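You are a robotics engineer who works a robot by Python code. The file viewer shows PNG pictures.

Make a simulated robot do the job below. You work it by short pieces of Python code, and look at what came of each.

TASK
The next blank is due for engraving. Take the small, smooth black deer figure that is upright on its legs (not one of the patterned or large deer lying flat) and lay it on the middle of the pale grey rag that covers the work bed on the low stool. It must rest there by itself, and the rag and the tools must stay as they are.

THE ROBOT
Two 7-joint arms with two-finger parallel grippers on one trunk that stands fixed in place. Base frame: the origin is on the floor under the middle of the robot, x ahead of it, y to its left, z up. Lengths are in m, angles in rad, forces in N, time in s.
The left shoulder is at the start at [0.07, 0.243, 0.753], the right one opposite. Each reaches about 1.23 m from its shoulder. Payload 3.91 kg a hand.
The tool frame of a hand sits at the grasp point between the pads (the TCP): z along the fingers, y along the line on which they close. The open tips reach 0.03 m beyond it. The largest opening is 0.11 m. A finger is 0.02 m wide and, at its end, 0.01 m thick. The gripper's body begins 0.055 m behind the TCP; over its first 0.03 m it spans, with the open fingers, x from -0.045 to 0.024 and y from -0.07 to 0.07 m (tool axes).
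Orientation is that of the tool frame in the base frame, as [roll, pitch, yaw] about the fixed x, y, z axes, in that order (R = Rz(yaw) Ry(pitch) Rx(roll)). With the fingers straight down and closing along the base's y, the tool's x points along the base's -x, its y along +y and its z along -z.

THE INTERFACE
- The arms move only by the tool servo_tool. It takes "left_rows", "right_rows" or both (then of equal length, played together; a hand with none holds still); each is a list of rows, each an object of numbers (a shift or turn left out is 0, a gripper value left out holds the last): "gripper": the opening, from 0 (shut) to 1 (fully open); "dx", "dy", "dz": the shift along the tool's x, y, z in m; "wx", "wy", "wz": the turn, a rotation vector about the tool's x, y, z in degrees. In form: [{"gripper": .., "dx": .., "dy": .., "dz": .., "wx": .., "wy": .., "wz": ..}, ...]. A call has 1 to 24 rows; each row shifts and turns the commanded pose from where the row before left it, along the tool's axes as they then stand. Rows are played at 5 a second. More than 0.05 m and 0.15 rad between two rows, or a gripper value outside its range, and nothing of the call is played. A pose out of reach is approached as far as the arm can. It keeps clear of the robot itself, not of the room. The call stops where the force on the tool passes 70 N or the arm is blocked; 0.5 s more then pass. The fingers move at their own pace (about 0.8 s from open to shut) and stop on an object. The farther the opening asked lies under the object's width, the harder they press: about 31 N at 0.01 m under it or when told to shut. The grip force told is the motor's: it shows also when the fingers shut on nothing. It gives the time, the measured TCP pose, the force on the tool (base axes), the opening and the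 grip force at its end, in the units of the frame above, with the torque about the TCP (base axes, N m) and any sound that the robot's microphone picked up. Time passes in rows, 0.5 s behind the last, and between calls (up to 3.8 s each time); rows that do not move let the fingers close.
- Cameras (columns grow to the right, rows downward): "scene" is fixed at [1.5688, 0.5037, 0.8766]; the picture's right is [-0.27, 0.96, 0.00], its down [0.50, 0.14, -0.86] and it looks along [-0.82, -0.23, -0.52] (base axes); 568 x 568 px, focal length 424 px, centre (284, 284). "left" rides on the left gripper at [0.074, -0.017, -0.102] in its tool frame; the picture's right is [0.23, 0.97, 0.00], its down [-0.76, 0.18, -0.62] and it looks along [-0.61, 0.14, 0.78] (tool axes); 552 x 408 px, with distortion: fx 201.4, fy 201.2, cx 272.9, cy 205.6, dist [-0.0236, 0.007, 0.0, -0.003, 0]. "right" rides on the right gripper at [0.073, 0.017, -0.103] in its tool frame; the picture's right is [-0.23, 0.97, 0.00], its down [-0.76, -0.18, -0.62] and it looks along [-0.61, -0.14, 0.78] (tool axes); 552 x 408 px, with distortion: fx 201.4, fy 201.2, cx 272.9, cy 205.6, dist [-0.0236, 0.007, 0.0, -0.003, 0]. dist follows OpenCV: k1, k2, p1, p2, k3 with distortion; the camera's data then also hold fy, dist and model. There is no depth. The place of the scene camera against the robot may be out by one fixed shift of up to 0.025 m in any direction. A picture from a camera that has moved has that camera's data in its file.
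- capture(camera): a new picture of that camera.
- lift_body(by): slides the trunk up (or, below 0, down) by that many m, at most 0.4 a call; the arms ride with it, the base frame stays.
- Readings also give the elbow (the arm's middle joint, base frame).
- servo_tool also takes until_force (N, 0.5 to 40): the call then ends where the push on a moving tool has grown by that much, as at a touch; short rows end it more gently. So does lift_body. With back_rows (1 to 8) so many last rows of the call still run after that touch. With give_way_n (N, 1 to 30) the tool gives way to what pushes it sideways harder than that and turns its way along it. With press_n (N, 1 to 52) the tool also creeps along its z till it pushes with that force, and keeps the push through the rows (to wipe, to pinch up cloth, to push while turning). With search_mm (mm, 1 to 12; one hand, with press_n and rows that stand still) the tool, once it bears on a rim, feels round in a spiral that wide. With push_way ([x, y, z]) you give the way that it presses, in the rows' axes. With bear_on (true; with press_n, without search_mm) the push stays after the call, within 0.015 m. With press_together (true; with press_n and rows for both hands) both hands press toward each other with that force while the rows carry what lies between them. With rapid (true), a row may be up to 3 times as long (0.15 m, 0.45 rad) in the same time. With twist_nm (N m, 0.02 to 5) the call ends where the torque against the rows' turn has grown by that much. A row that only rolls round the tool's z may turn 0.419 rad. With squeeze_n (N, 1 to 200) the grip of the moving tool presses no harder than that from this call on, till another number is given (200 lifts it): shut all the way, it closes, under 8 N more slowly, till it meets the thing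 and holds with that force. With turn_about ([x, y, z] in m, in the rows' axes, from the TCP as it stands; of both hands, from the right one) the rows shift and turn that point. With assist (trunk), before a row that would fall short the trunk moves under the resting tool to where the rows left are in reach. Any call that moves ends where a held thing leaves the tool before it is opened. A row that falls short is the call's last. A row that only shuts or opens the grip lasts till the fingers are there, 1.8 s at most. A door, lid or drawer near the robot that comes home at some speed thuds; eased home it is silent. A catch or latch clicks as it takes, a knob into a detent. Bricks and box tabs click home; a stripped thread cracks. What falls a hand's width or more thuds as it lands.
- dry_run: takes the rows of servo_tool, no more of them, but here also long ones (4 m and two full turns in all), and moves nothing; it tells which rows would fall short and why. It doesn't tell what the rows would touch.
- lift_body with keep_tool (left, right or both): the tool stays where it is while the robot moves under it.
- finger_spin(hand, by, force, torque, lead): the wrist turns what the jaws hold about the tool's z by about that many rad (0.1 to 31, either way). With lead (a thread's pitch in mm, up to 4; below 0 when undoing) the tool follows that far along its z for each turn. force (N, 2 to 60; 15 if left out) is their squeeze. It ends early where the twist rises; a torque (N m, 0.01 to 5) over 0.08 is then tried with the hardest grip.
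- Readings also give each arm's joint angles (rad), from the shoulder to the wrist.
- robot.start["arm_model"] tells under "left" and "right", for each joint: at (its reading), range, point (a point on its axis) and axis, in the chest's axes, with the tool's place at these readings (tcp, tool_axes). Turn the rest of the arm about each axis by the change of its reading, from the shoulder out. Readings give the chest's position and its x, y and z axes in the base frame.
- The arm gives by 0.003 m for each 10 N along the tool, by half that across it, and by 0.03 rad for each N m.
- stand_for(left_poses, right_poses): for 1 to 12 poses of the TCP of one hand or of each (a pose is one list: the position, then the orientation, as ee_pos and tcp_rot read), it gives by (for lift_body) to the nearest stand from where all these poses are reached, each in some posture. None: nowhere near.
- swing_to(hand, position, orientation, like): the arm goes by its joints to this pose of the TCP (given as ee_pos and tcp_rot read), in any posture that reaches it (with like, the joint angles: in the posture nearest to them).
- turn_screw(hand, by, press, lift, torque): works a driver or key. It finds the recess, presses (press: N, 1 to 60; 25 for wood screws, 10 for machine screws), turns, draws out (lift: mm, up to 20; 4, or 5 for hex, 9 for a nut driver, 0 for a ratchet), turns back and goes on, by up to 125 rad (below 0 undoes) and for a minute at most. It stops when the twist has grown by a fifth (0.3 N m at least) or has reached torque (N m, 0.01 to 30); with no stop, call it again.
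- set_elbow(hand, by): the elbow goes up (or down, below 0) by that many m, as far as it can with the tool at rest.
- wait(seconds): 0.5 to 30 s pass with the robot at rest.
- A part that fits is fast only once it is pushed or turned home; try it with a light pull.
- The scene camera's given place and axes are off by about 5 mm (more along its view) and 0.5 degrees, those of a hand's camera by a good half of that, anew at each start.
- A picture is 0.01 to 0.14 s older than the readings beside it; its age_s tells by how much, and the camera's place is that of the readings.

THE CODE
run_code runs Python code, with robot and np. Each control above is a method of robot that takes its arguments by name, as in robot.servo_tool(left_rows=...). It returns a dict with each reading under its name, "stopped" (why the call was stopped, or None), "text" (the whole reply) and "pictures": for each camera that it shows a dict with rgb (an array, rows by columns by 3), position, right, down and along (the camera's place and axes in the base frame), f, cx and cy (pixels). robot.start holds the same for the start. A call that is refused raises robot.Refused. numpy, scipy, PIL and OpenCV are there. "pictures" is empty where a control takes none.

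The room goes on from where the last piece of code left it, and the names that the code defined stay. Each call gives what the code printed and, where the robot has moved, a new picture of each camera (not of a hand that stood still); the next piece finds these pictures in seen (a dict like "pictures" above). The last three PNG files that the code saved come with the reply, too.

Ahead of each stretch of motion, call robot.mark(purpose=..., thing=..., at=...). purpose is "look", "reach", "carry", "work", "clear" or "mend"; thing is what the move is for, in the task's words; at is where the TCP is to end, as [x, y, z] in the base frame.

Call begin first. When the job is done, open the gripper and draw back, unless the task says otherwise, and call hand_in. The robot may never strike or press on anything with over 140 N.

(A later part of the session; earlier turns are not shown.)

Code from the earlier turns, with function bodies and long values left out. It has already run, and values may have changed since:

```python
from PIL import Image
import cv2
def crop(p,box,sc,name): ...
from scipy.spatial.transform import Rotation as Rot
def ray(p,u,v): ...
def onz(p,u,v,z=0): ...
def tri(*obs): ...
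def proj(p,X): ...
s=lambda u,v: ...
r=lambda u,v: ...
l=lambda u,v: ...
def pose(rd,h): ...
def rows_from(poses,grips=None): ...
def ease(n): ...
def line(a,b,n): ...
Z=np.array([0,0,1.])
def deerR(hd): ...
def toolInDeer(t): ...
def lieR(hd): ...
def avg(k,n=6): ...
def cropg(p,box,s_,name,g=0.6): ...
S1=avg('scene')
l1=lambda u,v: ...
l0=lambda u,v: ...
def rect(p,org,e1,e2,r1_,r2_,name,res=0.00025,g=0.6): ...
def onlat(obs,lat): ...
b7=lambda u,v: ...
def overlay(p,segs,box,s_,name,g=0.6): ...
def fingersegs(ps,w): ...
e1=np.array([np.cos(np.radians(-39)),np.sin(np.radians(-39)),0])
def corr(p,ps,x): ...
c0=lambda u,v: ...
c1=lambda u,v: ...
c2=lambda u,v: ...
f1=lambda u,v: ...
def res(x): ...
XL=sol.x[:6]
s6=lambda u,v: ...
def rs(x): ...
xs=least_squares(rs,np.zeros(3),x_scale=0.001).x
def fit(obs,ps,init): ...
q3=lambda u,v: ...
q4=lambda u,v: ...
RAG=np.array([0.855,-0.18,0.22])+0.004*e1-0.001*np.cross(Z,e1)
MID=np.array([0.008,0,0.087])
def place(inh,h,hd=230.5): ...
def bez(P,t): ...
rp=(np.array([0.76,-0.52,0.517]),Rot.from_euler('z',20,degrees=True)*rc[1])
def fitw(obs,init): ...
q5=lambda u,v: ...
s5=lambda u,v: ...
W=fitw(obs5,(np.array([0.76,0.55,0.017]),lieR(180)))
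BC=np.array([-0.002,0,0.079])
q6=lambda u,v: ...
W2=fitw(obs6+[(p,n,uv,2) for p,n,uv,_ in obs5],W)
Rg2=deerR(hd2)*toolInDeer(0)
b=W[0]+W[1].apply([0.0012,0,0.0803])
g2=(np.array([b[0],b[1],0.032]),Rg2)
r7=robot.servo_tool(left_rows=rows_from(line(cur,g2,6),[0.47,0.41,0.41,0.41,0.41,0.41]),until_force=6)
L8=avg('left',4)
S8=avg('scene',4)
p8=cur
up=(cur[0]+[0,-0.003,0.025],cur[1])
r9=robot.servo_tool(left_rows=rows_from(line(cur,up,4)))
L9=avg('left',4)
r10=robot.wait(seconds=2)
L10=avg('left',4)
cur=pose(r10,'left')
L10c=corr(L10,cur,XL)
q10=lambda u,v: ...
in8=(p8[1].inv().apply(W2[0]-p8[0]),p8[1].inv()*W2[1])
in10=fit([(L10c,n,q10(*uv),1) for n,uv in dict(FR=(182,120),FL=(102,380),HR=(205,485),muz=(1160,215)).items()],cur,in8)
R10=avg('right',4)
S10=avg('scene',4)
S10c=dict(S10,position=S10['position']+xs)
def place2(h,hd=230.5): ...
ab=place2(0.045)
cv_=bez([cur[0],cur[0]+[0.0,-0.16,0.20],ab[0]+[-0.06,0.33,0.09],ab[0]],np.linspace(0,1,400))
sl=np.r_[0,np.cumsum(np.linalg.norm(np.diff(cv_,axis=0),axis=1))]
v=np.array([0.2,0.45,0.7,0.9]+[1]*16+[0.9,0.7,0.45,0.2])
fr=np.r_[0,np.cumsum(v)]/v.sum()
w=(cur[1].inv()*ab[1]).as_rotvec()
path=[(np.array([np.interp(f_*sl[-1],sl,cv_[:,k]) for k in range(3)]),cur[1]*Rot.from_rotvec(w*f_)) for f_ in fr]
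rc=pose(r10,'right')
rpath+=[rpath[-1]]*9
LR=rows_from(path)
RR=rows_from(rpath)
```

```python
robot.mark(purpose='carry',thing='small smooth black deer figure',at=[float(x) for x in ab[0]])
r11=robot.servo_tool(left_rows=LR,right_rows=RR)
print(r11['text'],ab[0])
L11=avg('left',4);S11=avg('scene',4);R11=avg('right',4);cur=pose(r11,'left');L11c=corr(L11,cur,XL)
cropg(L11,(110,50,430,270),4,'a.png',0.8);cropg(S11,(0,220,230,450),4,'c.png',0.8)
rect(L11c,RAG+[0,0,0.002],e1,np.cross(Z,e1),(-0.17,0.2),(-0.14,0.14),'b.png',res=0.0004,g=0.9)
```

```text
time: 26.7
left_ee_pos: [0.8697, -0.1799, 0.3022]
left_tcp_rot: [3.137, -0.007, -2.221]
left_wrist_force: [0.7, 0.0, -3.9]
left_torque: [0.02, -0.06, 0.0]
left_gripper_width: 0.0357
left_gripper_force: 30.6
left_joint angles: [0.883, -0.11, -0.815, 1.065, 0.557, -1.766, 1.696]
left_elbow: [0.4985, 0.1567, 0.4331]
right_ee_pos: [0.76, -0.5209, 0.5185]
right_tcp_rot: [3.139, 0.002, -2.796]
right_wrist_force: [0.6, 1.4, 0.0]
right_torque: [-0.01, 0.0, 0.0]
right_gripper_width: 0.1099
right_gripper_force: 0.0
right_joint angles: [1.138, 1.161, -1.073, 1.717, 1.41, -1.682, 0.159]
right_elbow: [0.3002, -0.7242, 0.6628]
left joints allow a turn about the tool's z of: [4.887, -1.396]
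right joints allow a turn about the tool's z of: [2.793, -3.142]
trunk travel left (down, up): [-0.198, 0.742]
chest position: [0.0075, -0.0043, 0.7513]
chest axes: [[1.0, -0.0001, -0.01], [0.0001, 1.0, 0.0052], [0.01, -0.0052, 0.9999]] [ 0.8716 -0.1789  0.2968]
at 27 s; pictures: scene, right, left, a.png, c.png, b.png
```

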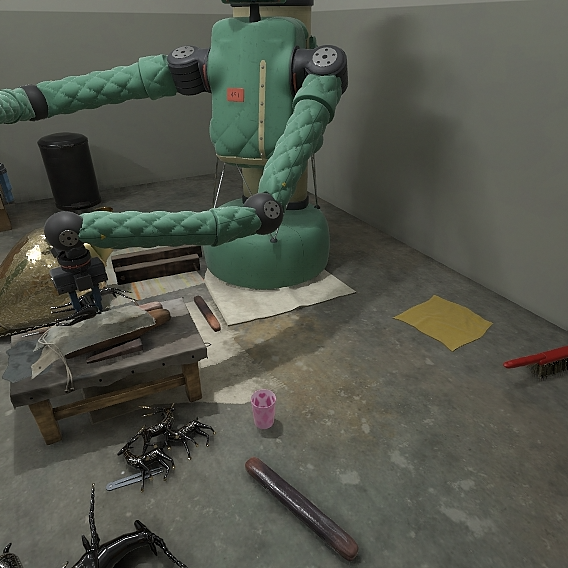

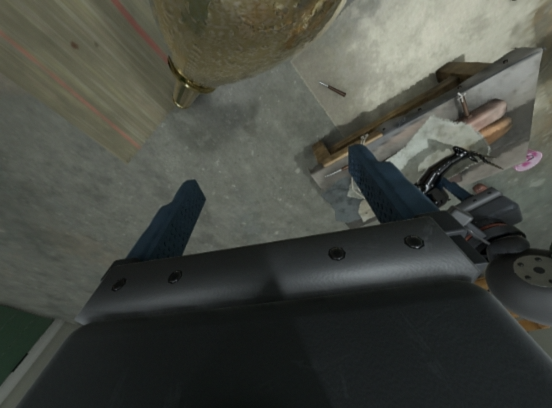

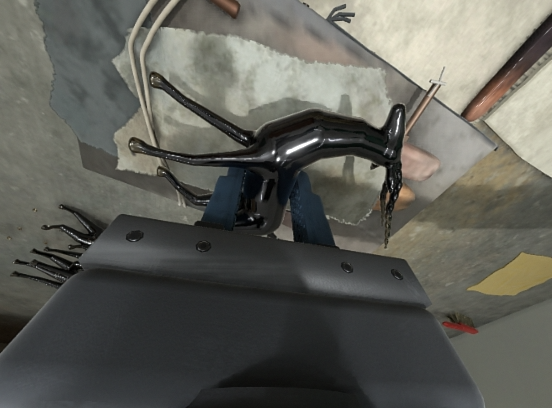

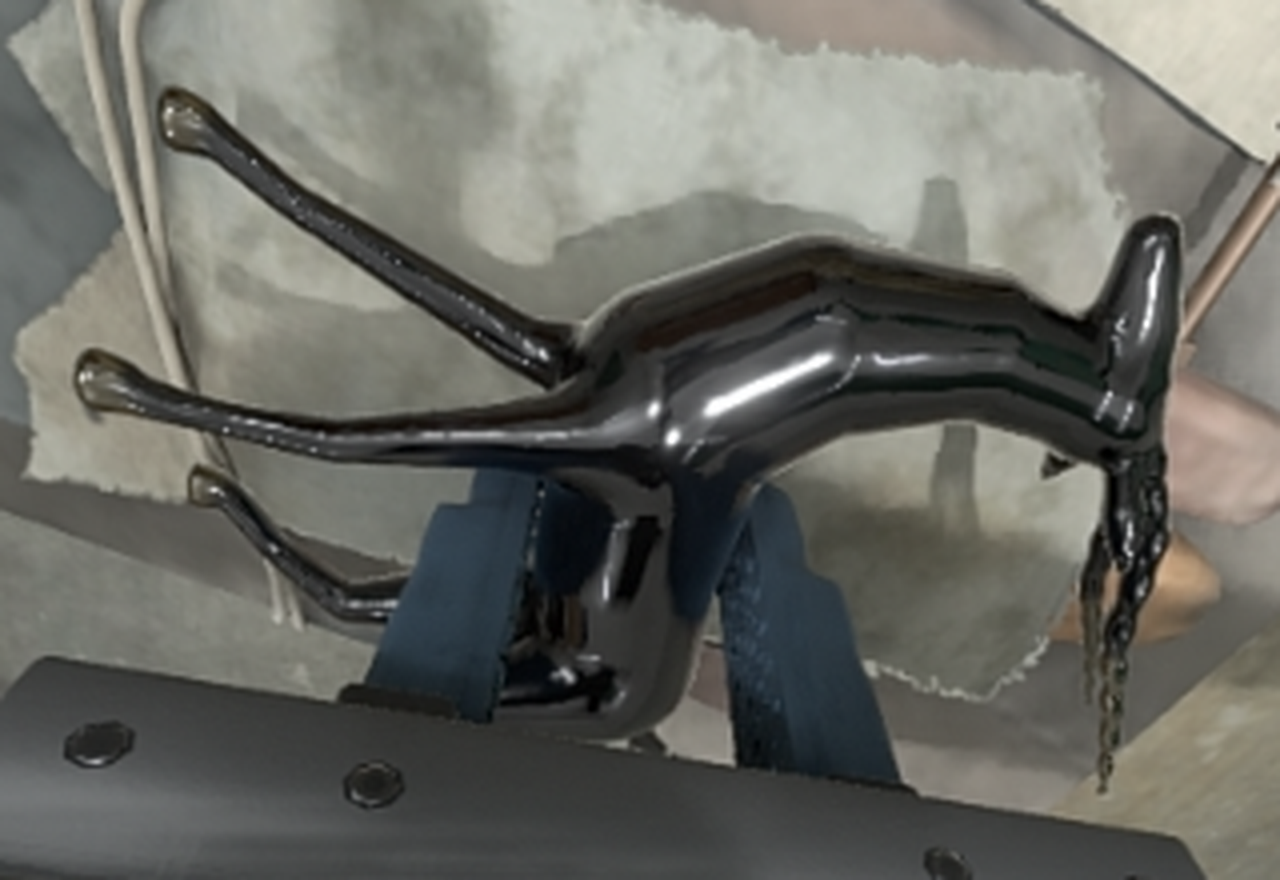

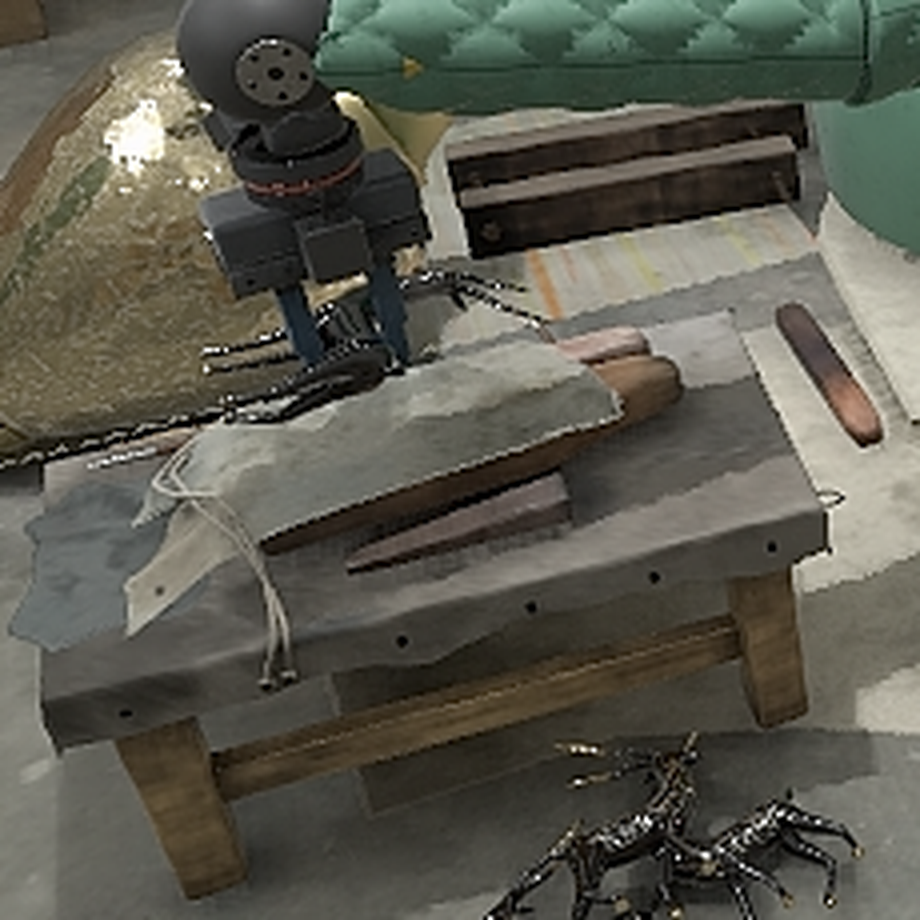

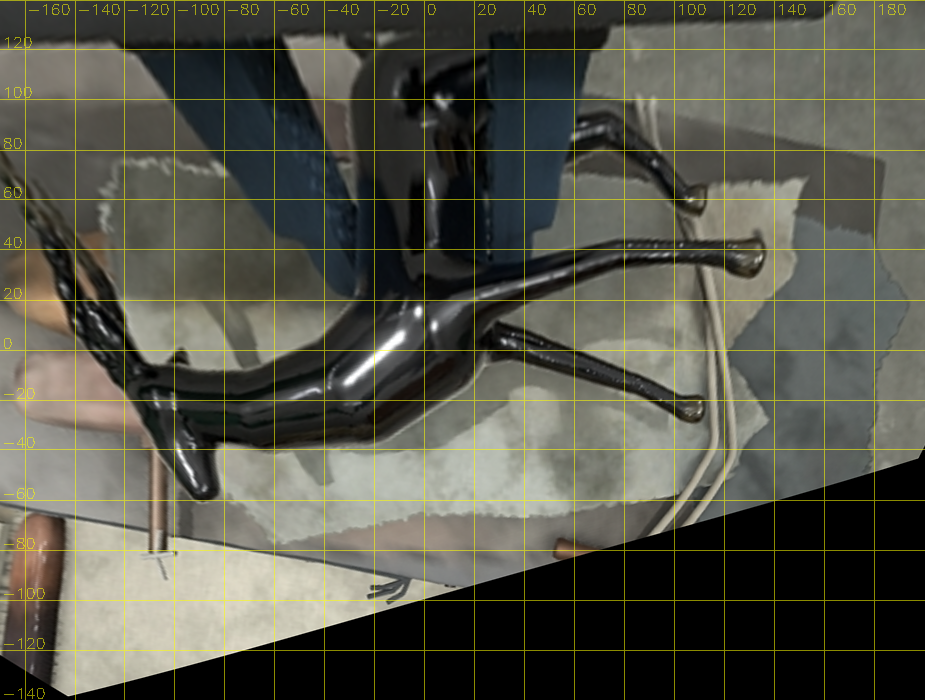

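```python
e2=np.cross(Z,e1)
tgt=ab[0]+0.003*e2;tgt[2]=0.261
path=line(cur,(tgt,ab[1]),7)+[(tgt-Z*0.0012*i,ab[1]) for i in range(1,17)]
robot.mark(purpose='carry',thing='small smooth black deer figure',at=[float(tgt[0]),float(tgt[1]),0.253])
r12=robot.servo_tool(left_rows=rows_from(path),until_force=3)
print(r12['text'])
L12=avg('left',4);S12=avg('scene',4);cur=pose(r12,'left')
cropg(L12,(110,50,430,270),4,'a.png',0.8);cropg(S12,(20,260,190,390),6,'c.png',0.8)
```

```text
time: 30.2
left_ee_pos: [0.8744, -0.1751, 0.2555]
left_tcp_rot: [3.134, -0.005, -2.219]
left_wrist_force: [0.1, 0.2, -3.1]
left_torque: [0.0, -0.04, -0.02]
left_gripper_width: 0.0357
left_gripper_force: 31.0
left_joint angles: [0.862, -0.119, -0.822, 0.995, 0.534, -1.693, 1.667]
left_elbow: [0.4927, 0.1512, 0.4251]
right_ee_pos: [0.76, -0.521, 0.5182]
right_tcp_rot: [3.139, 0.0, -2.796]
right_wrist_force: [0.8, -0.6, -0.2]
right_torque: [-0.01, -0.01, -0.04]
right_gripper_width: 0.1099
right_gripper_force: 0.1
right_joint angles: [1.138, 1.161, -1.073, 1.717, 1.41, -1.682, 0.159]
right_elbow: [0.3011, -0.725, 0.6658]
left joints allow a turn about the tool's z of: [4.887, -1.396]
trunk travel left (down, up): [-0.197, 0.743]
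chest position: [0.0074, -0.0043, 0.7513]
chest axes: [[1.0, 0.0, -0.0098], [0.0, 1.0, 0.0052], [0.0098, -0.0052, 0.9999]]
stopped in row 13 (left hand): the force on the tool changed by as much as was asked; the commanded pose now lies on the row's line, as far along as the tool got
at 30 s; pictures: scene, left, a.png, c.png
```

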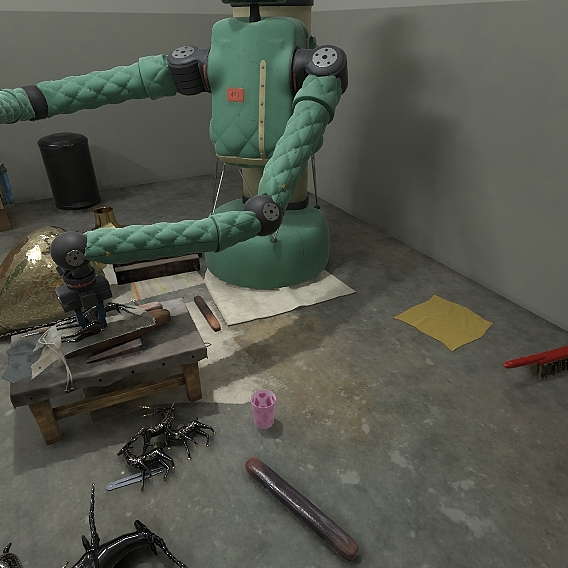

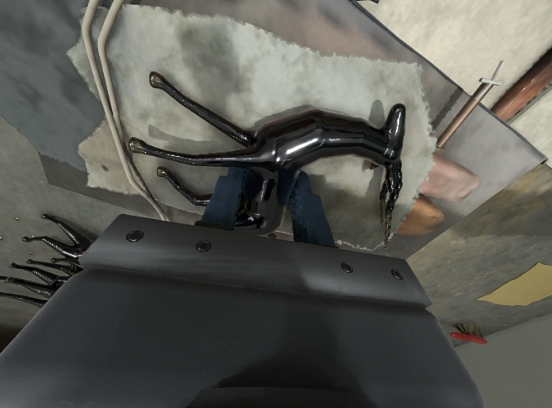

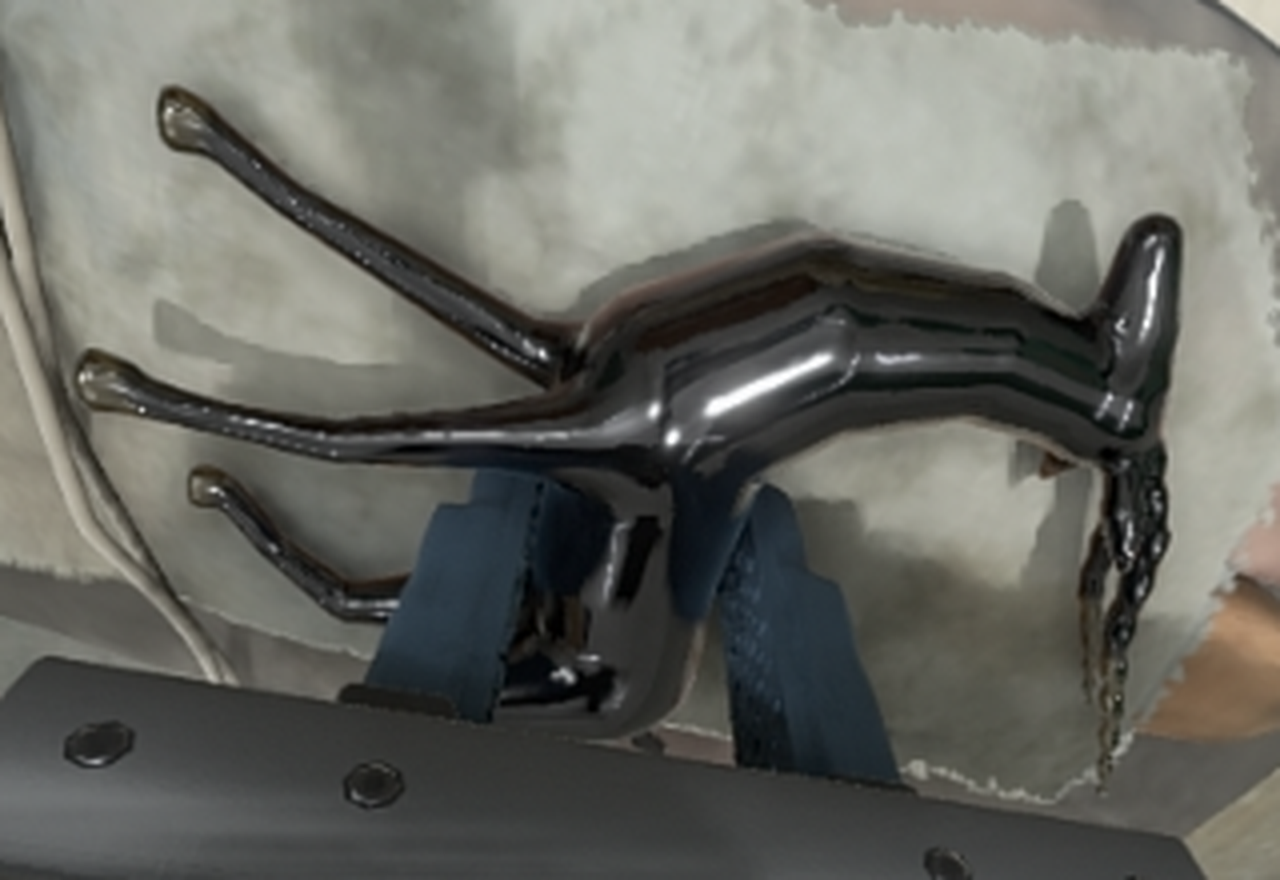

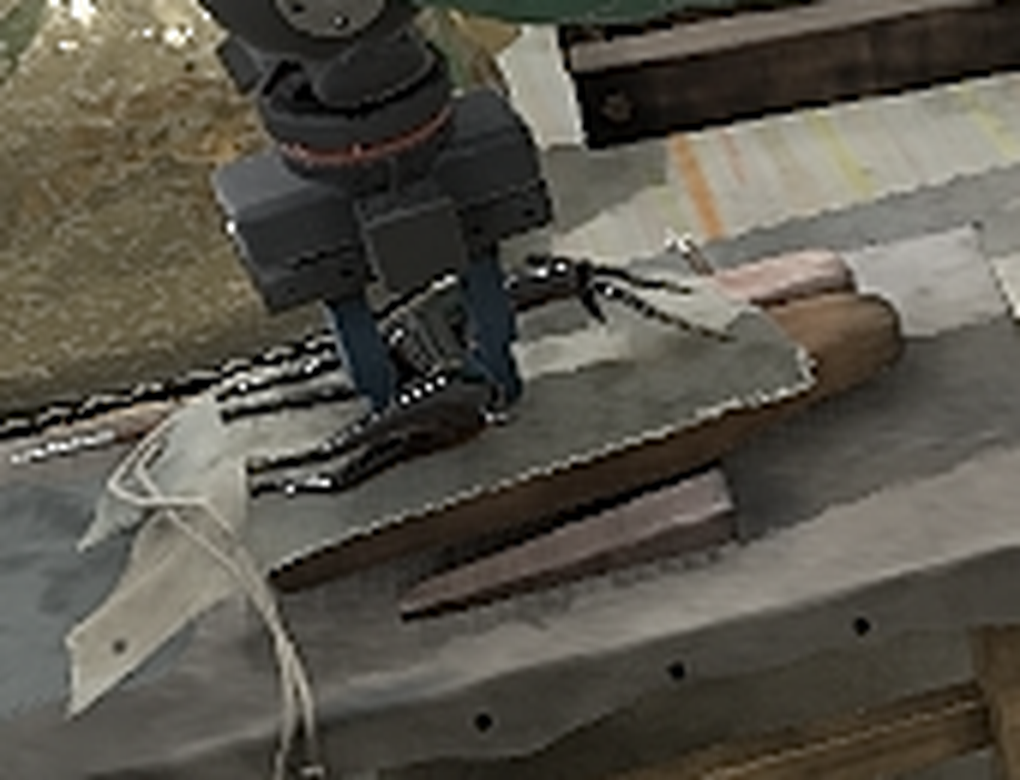

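```python
offs=[[0,0,0],[0,0,0.006],[0,0,0.02],[0,0,0.04],[0,0,0.062],[-0.008,0.008,0.087],[-0.025,0.028,0.11],[-0.045,0.058,0.126],[-0.063,0.09,0.135],[-0.075,0.115,0.139],[-0.08,0.125,0.14]]
path=[(cur[0]+o,cur[1]) for o in np.array(offs)]
rows=[dict(gripper=0.42),dict(gripper=0.42)]+rows_from(path,[0.42]*5+[0.6,0.8,1,1,1])
t=robot.dry_run(left_rows=rows)['text'];print(t)
if t.startswith('every row'):
    robot.mark(purpose='clear',thing='small smooth black deer figure',at=[float(x) for x in path[-1][0]])
    r13=robot.servo_tool(left_rows=rows)
    print(r13['text'])
    L13=avg('left',4);S13=avg('scene',4);R13=avg('right',4);cur=pose(r13,'left');L13c=corr(L13,cur,XL)
    cropg(S13,(0,220,230,450),4,'c.png',0.8)
    rect(L13c,RAG+[0,0,0.002],e1,e2,(-0.17,0.2),(-0.14,0.14),'b.png',res=0.0004,g=0.9)
```

```text
every row is in reach
time: 33.3
left_ee_pos: [0.7933, -0.0531, 0.3961]
left_tcp_rot: [3.136, 0.006, -2.213]
left_wrist_force: [0.2, -0.1, 0.0]
left_torque: [0.02, 0.01, -0.03]
left_gripper_width: 0.1098
left_gripper_force: 0.1
left_joint angles: [0.927, 0.232, -0.965, 1.562, 0.887, -1.913, 1.936]
left_elbow: [0.5077, 0.3371, 0.445]
right_ee_pos: [0.7602, -0.5207, 0.5182]
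right_tcp_rot: [3.139, 0.0, -2.796]
right_wrist_force: [1.4, 0.3, 0.2]
right_torque: [0.01, -0.02, -0.04]
right_gripper_width: 0.1099
right_gripper_force: 0.0
right_joint angles: [1.136, 1.159, -1.073, 1.716, 1.412, -1.681, 0.157]
right_elbow: [0.3011, -0.725, 0.6658]
left joints allow a turn about the tool's z of: [5.061, -1.047]
trunk travel left (down, up): [-0.197, 0.743]
chest position: [0.0083, -0.0037, 0.7511]
chest axes: [[1.0, 0.0, -0.0094], [0.0, 1.0, 0.0038], [0.0094, -0.0038, 0.9999]]
at 33 s; pictures: scene, left, c.png, b.png
```

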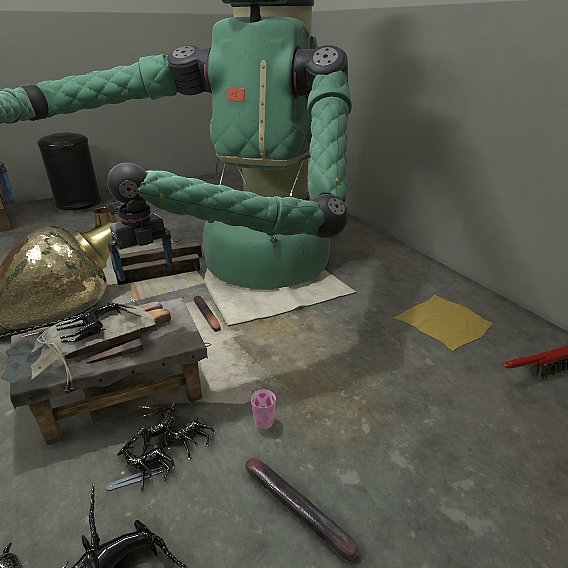

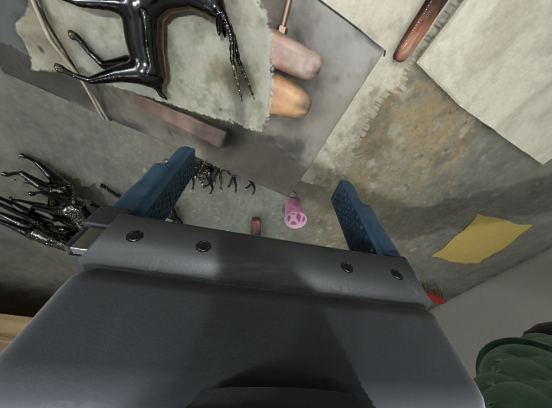

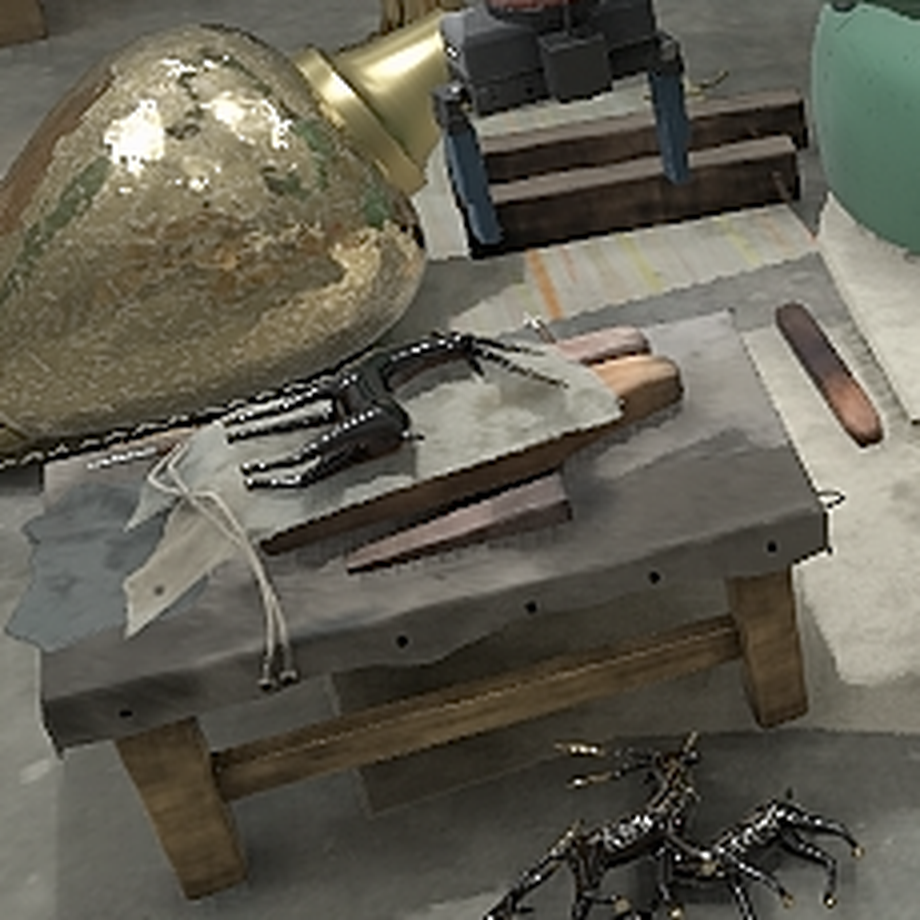

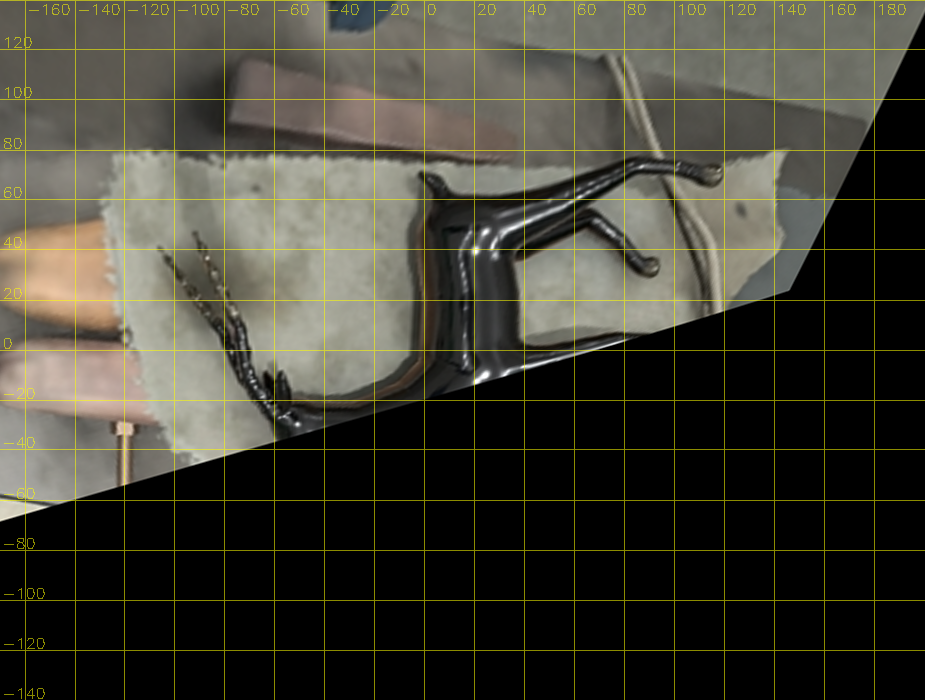

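```python
r14=robot.wait(seconds=1);S14=avg('scene',4);S14c=dict(S14,position=S14['position']+xs)
print('heard' in r14['text'])
g_=lambda p:np.float32(p['rgb'][295:350,50:150].mean(2))
print('deer shift px',cv2.phaseCorrelate(g_(S13),g_(S14)))
sq=lambda u,v:np.array([u/4-.5,220+v/4-.5])
lq=lambda u,v:proj(L13c,RAG+[0,0,0.002]+(-0.17+u*0.0004)*e1+(0.14-v*0.0004)*e2)[0]
Wf=fitw([(L13c,'HL',lq(711,176),1),(L13c,'HR',lq(650,267),1),(L13c,'tail',lq(420,173),1),(L13c,'hornL',lq(195,232),2),(L13c,'hornR',lq(158,246),2),(S14c,'tail',sq(423,437),1),(S14c,'HL',sq(248,484),1),(S14c,'HR',sq(246,470),1),(S14c,'FR',sq(231,438),1)],(RAG+0.087*e1+[0,0,0.02],lieR(230)))
m=Wf[0]+Wf[1].apply(MID)-RAG;print('offset along/across/up',m@e1,m@e2,m[2],'side axis',Wf[1].apply([0,1,0]))
Image.fromarray(np.hstack([S1['rgb'][230:568,0:380],S14['rgb'][230:568,0:380]]).astype(np.uint8)).resize((1520,676),Image.LANCZOS).save('a.png')
```

```text
False
deer shift px ((0.012528421528841704, 0.0030616420936198097), 0.9990045382579168)
res [ 0.3  0.9 -0.9 -0.6 -1.6 -1.1 -0.9  0.3 -0.9 -0.5  1.   0.6  1.7 -2.7
  3.   3.9  1.9 -0.9]
offset along/across/up 0.0017763967798966635 0.008601604023711256 0.02417455515794778 side axis [0.0078 0.0038 1.    ]
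at 34 s; pictures: scene, a.png
```

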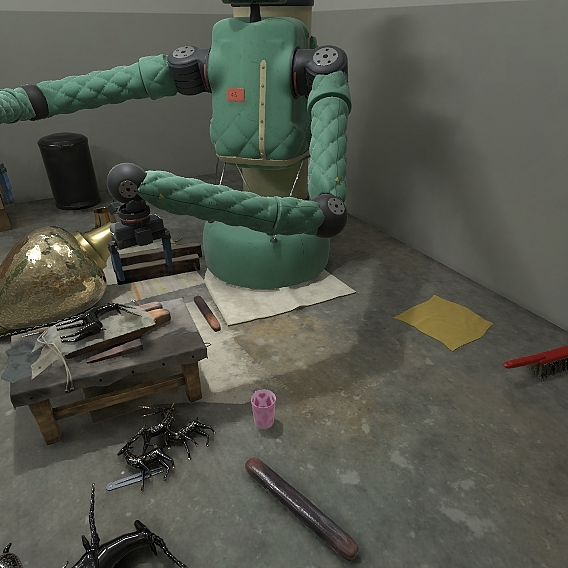

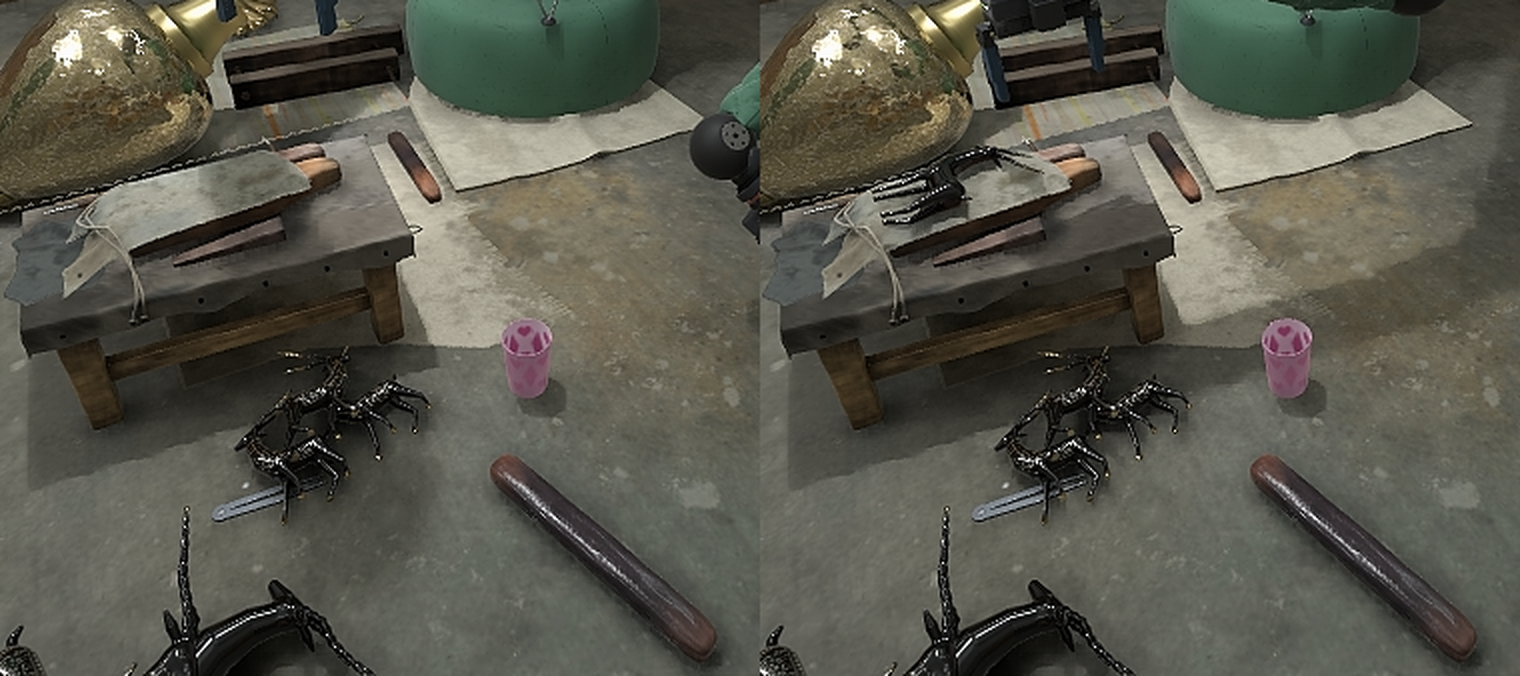

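Request:
hand_in()

```text
Handed in.
```

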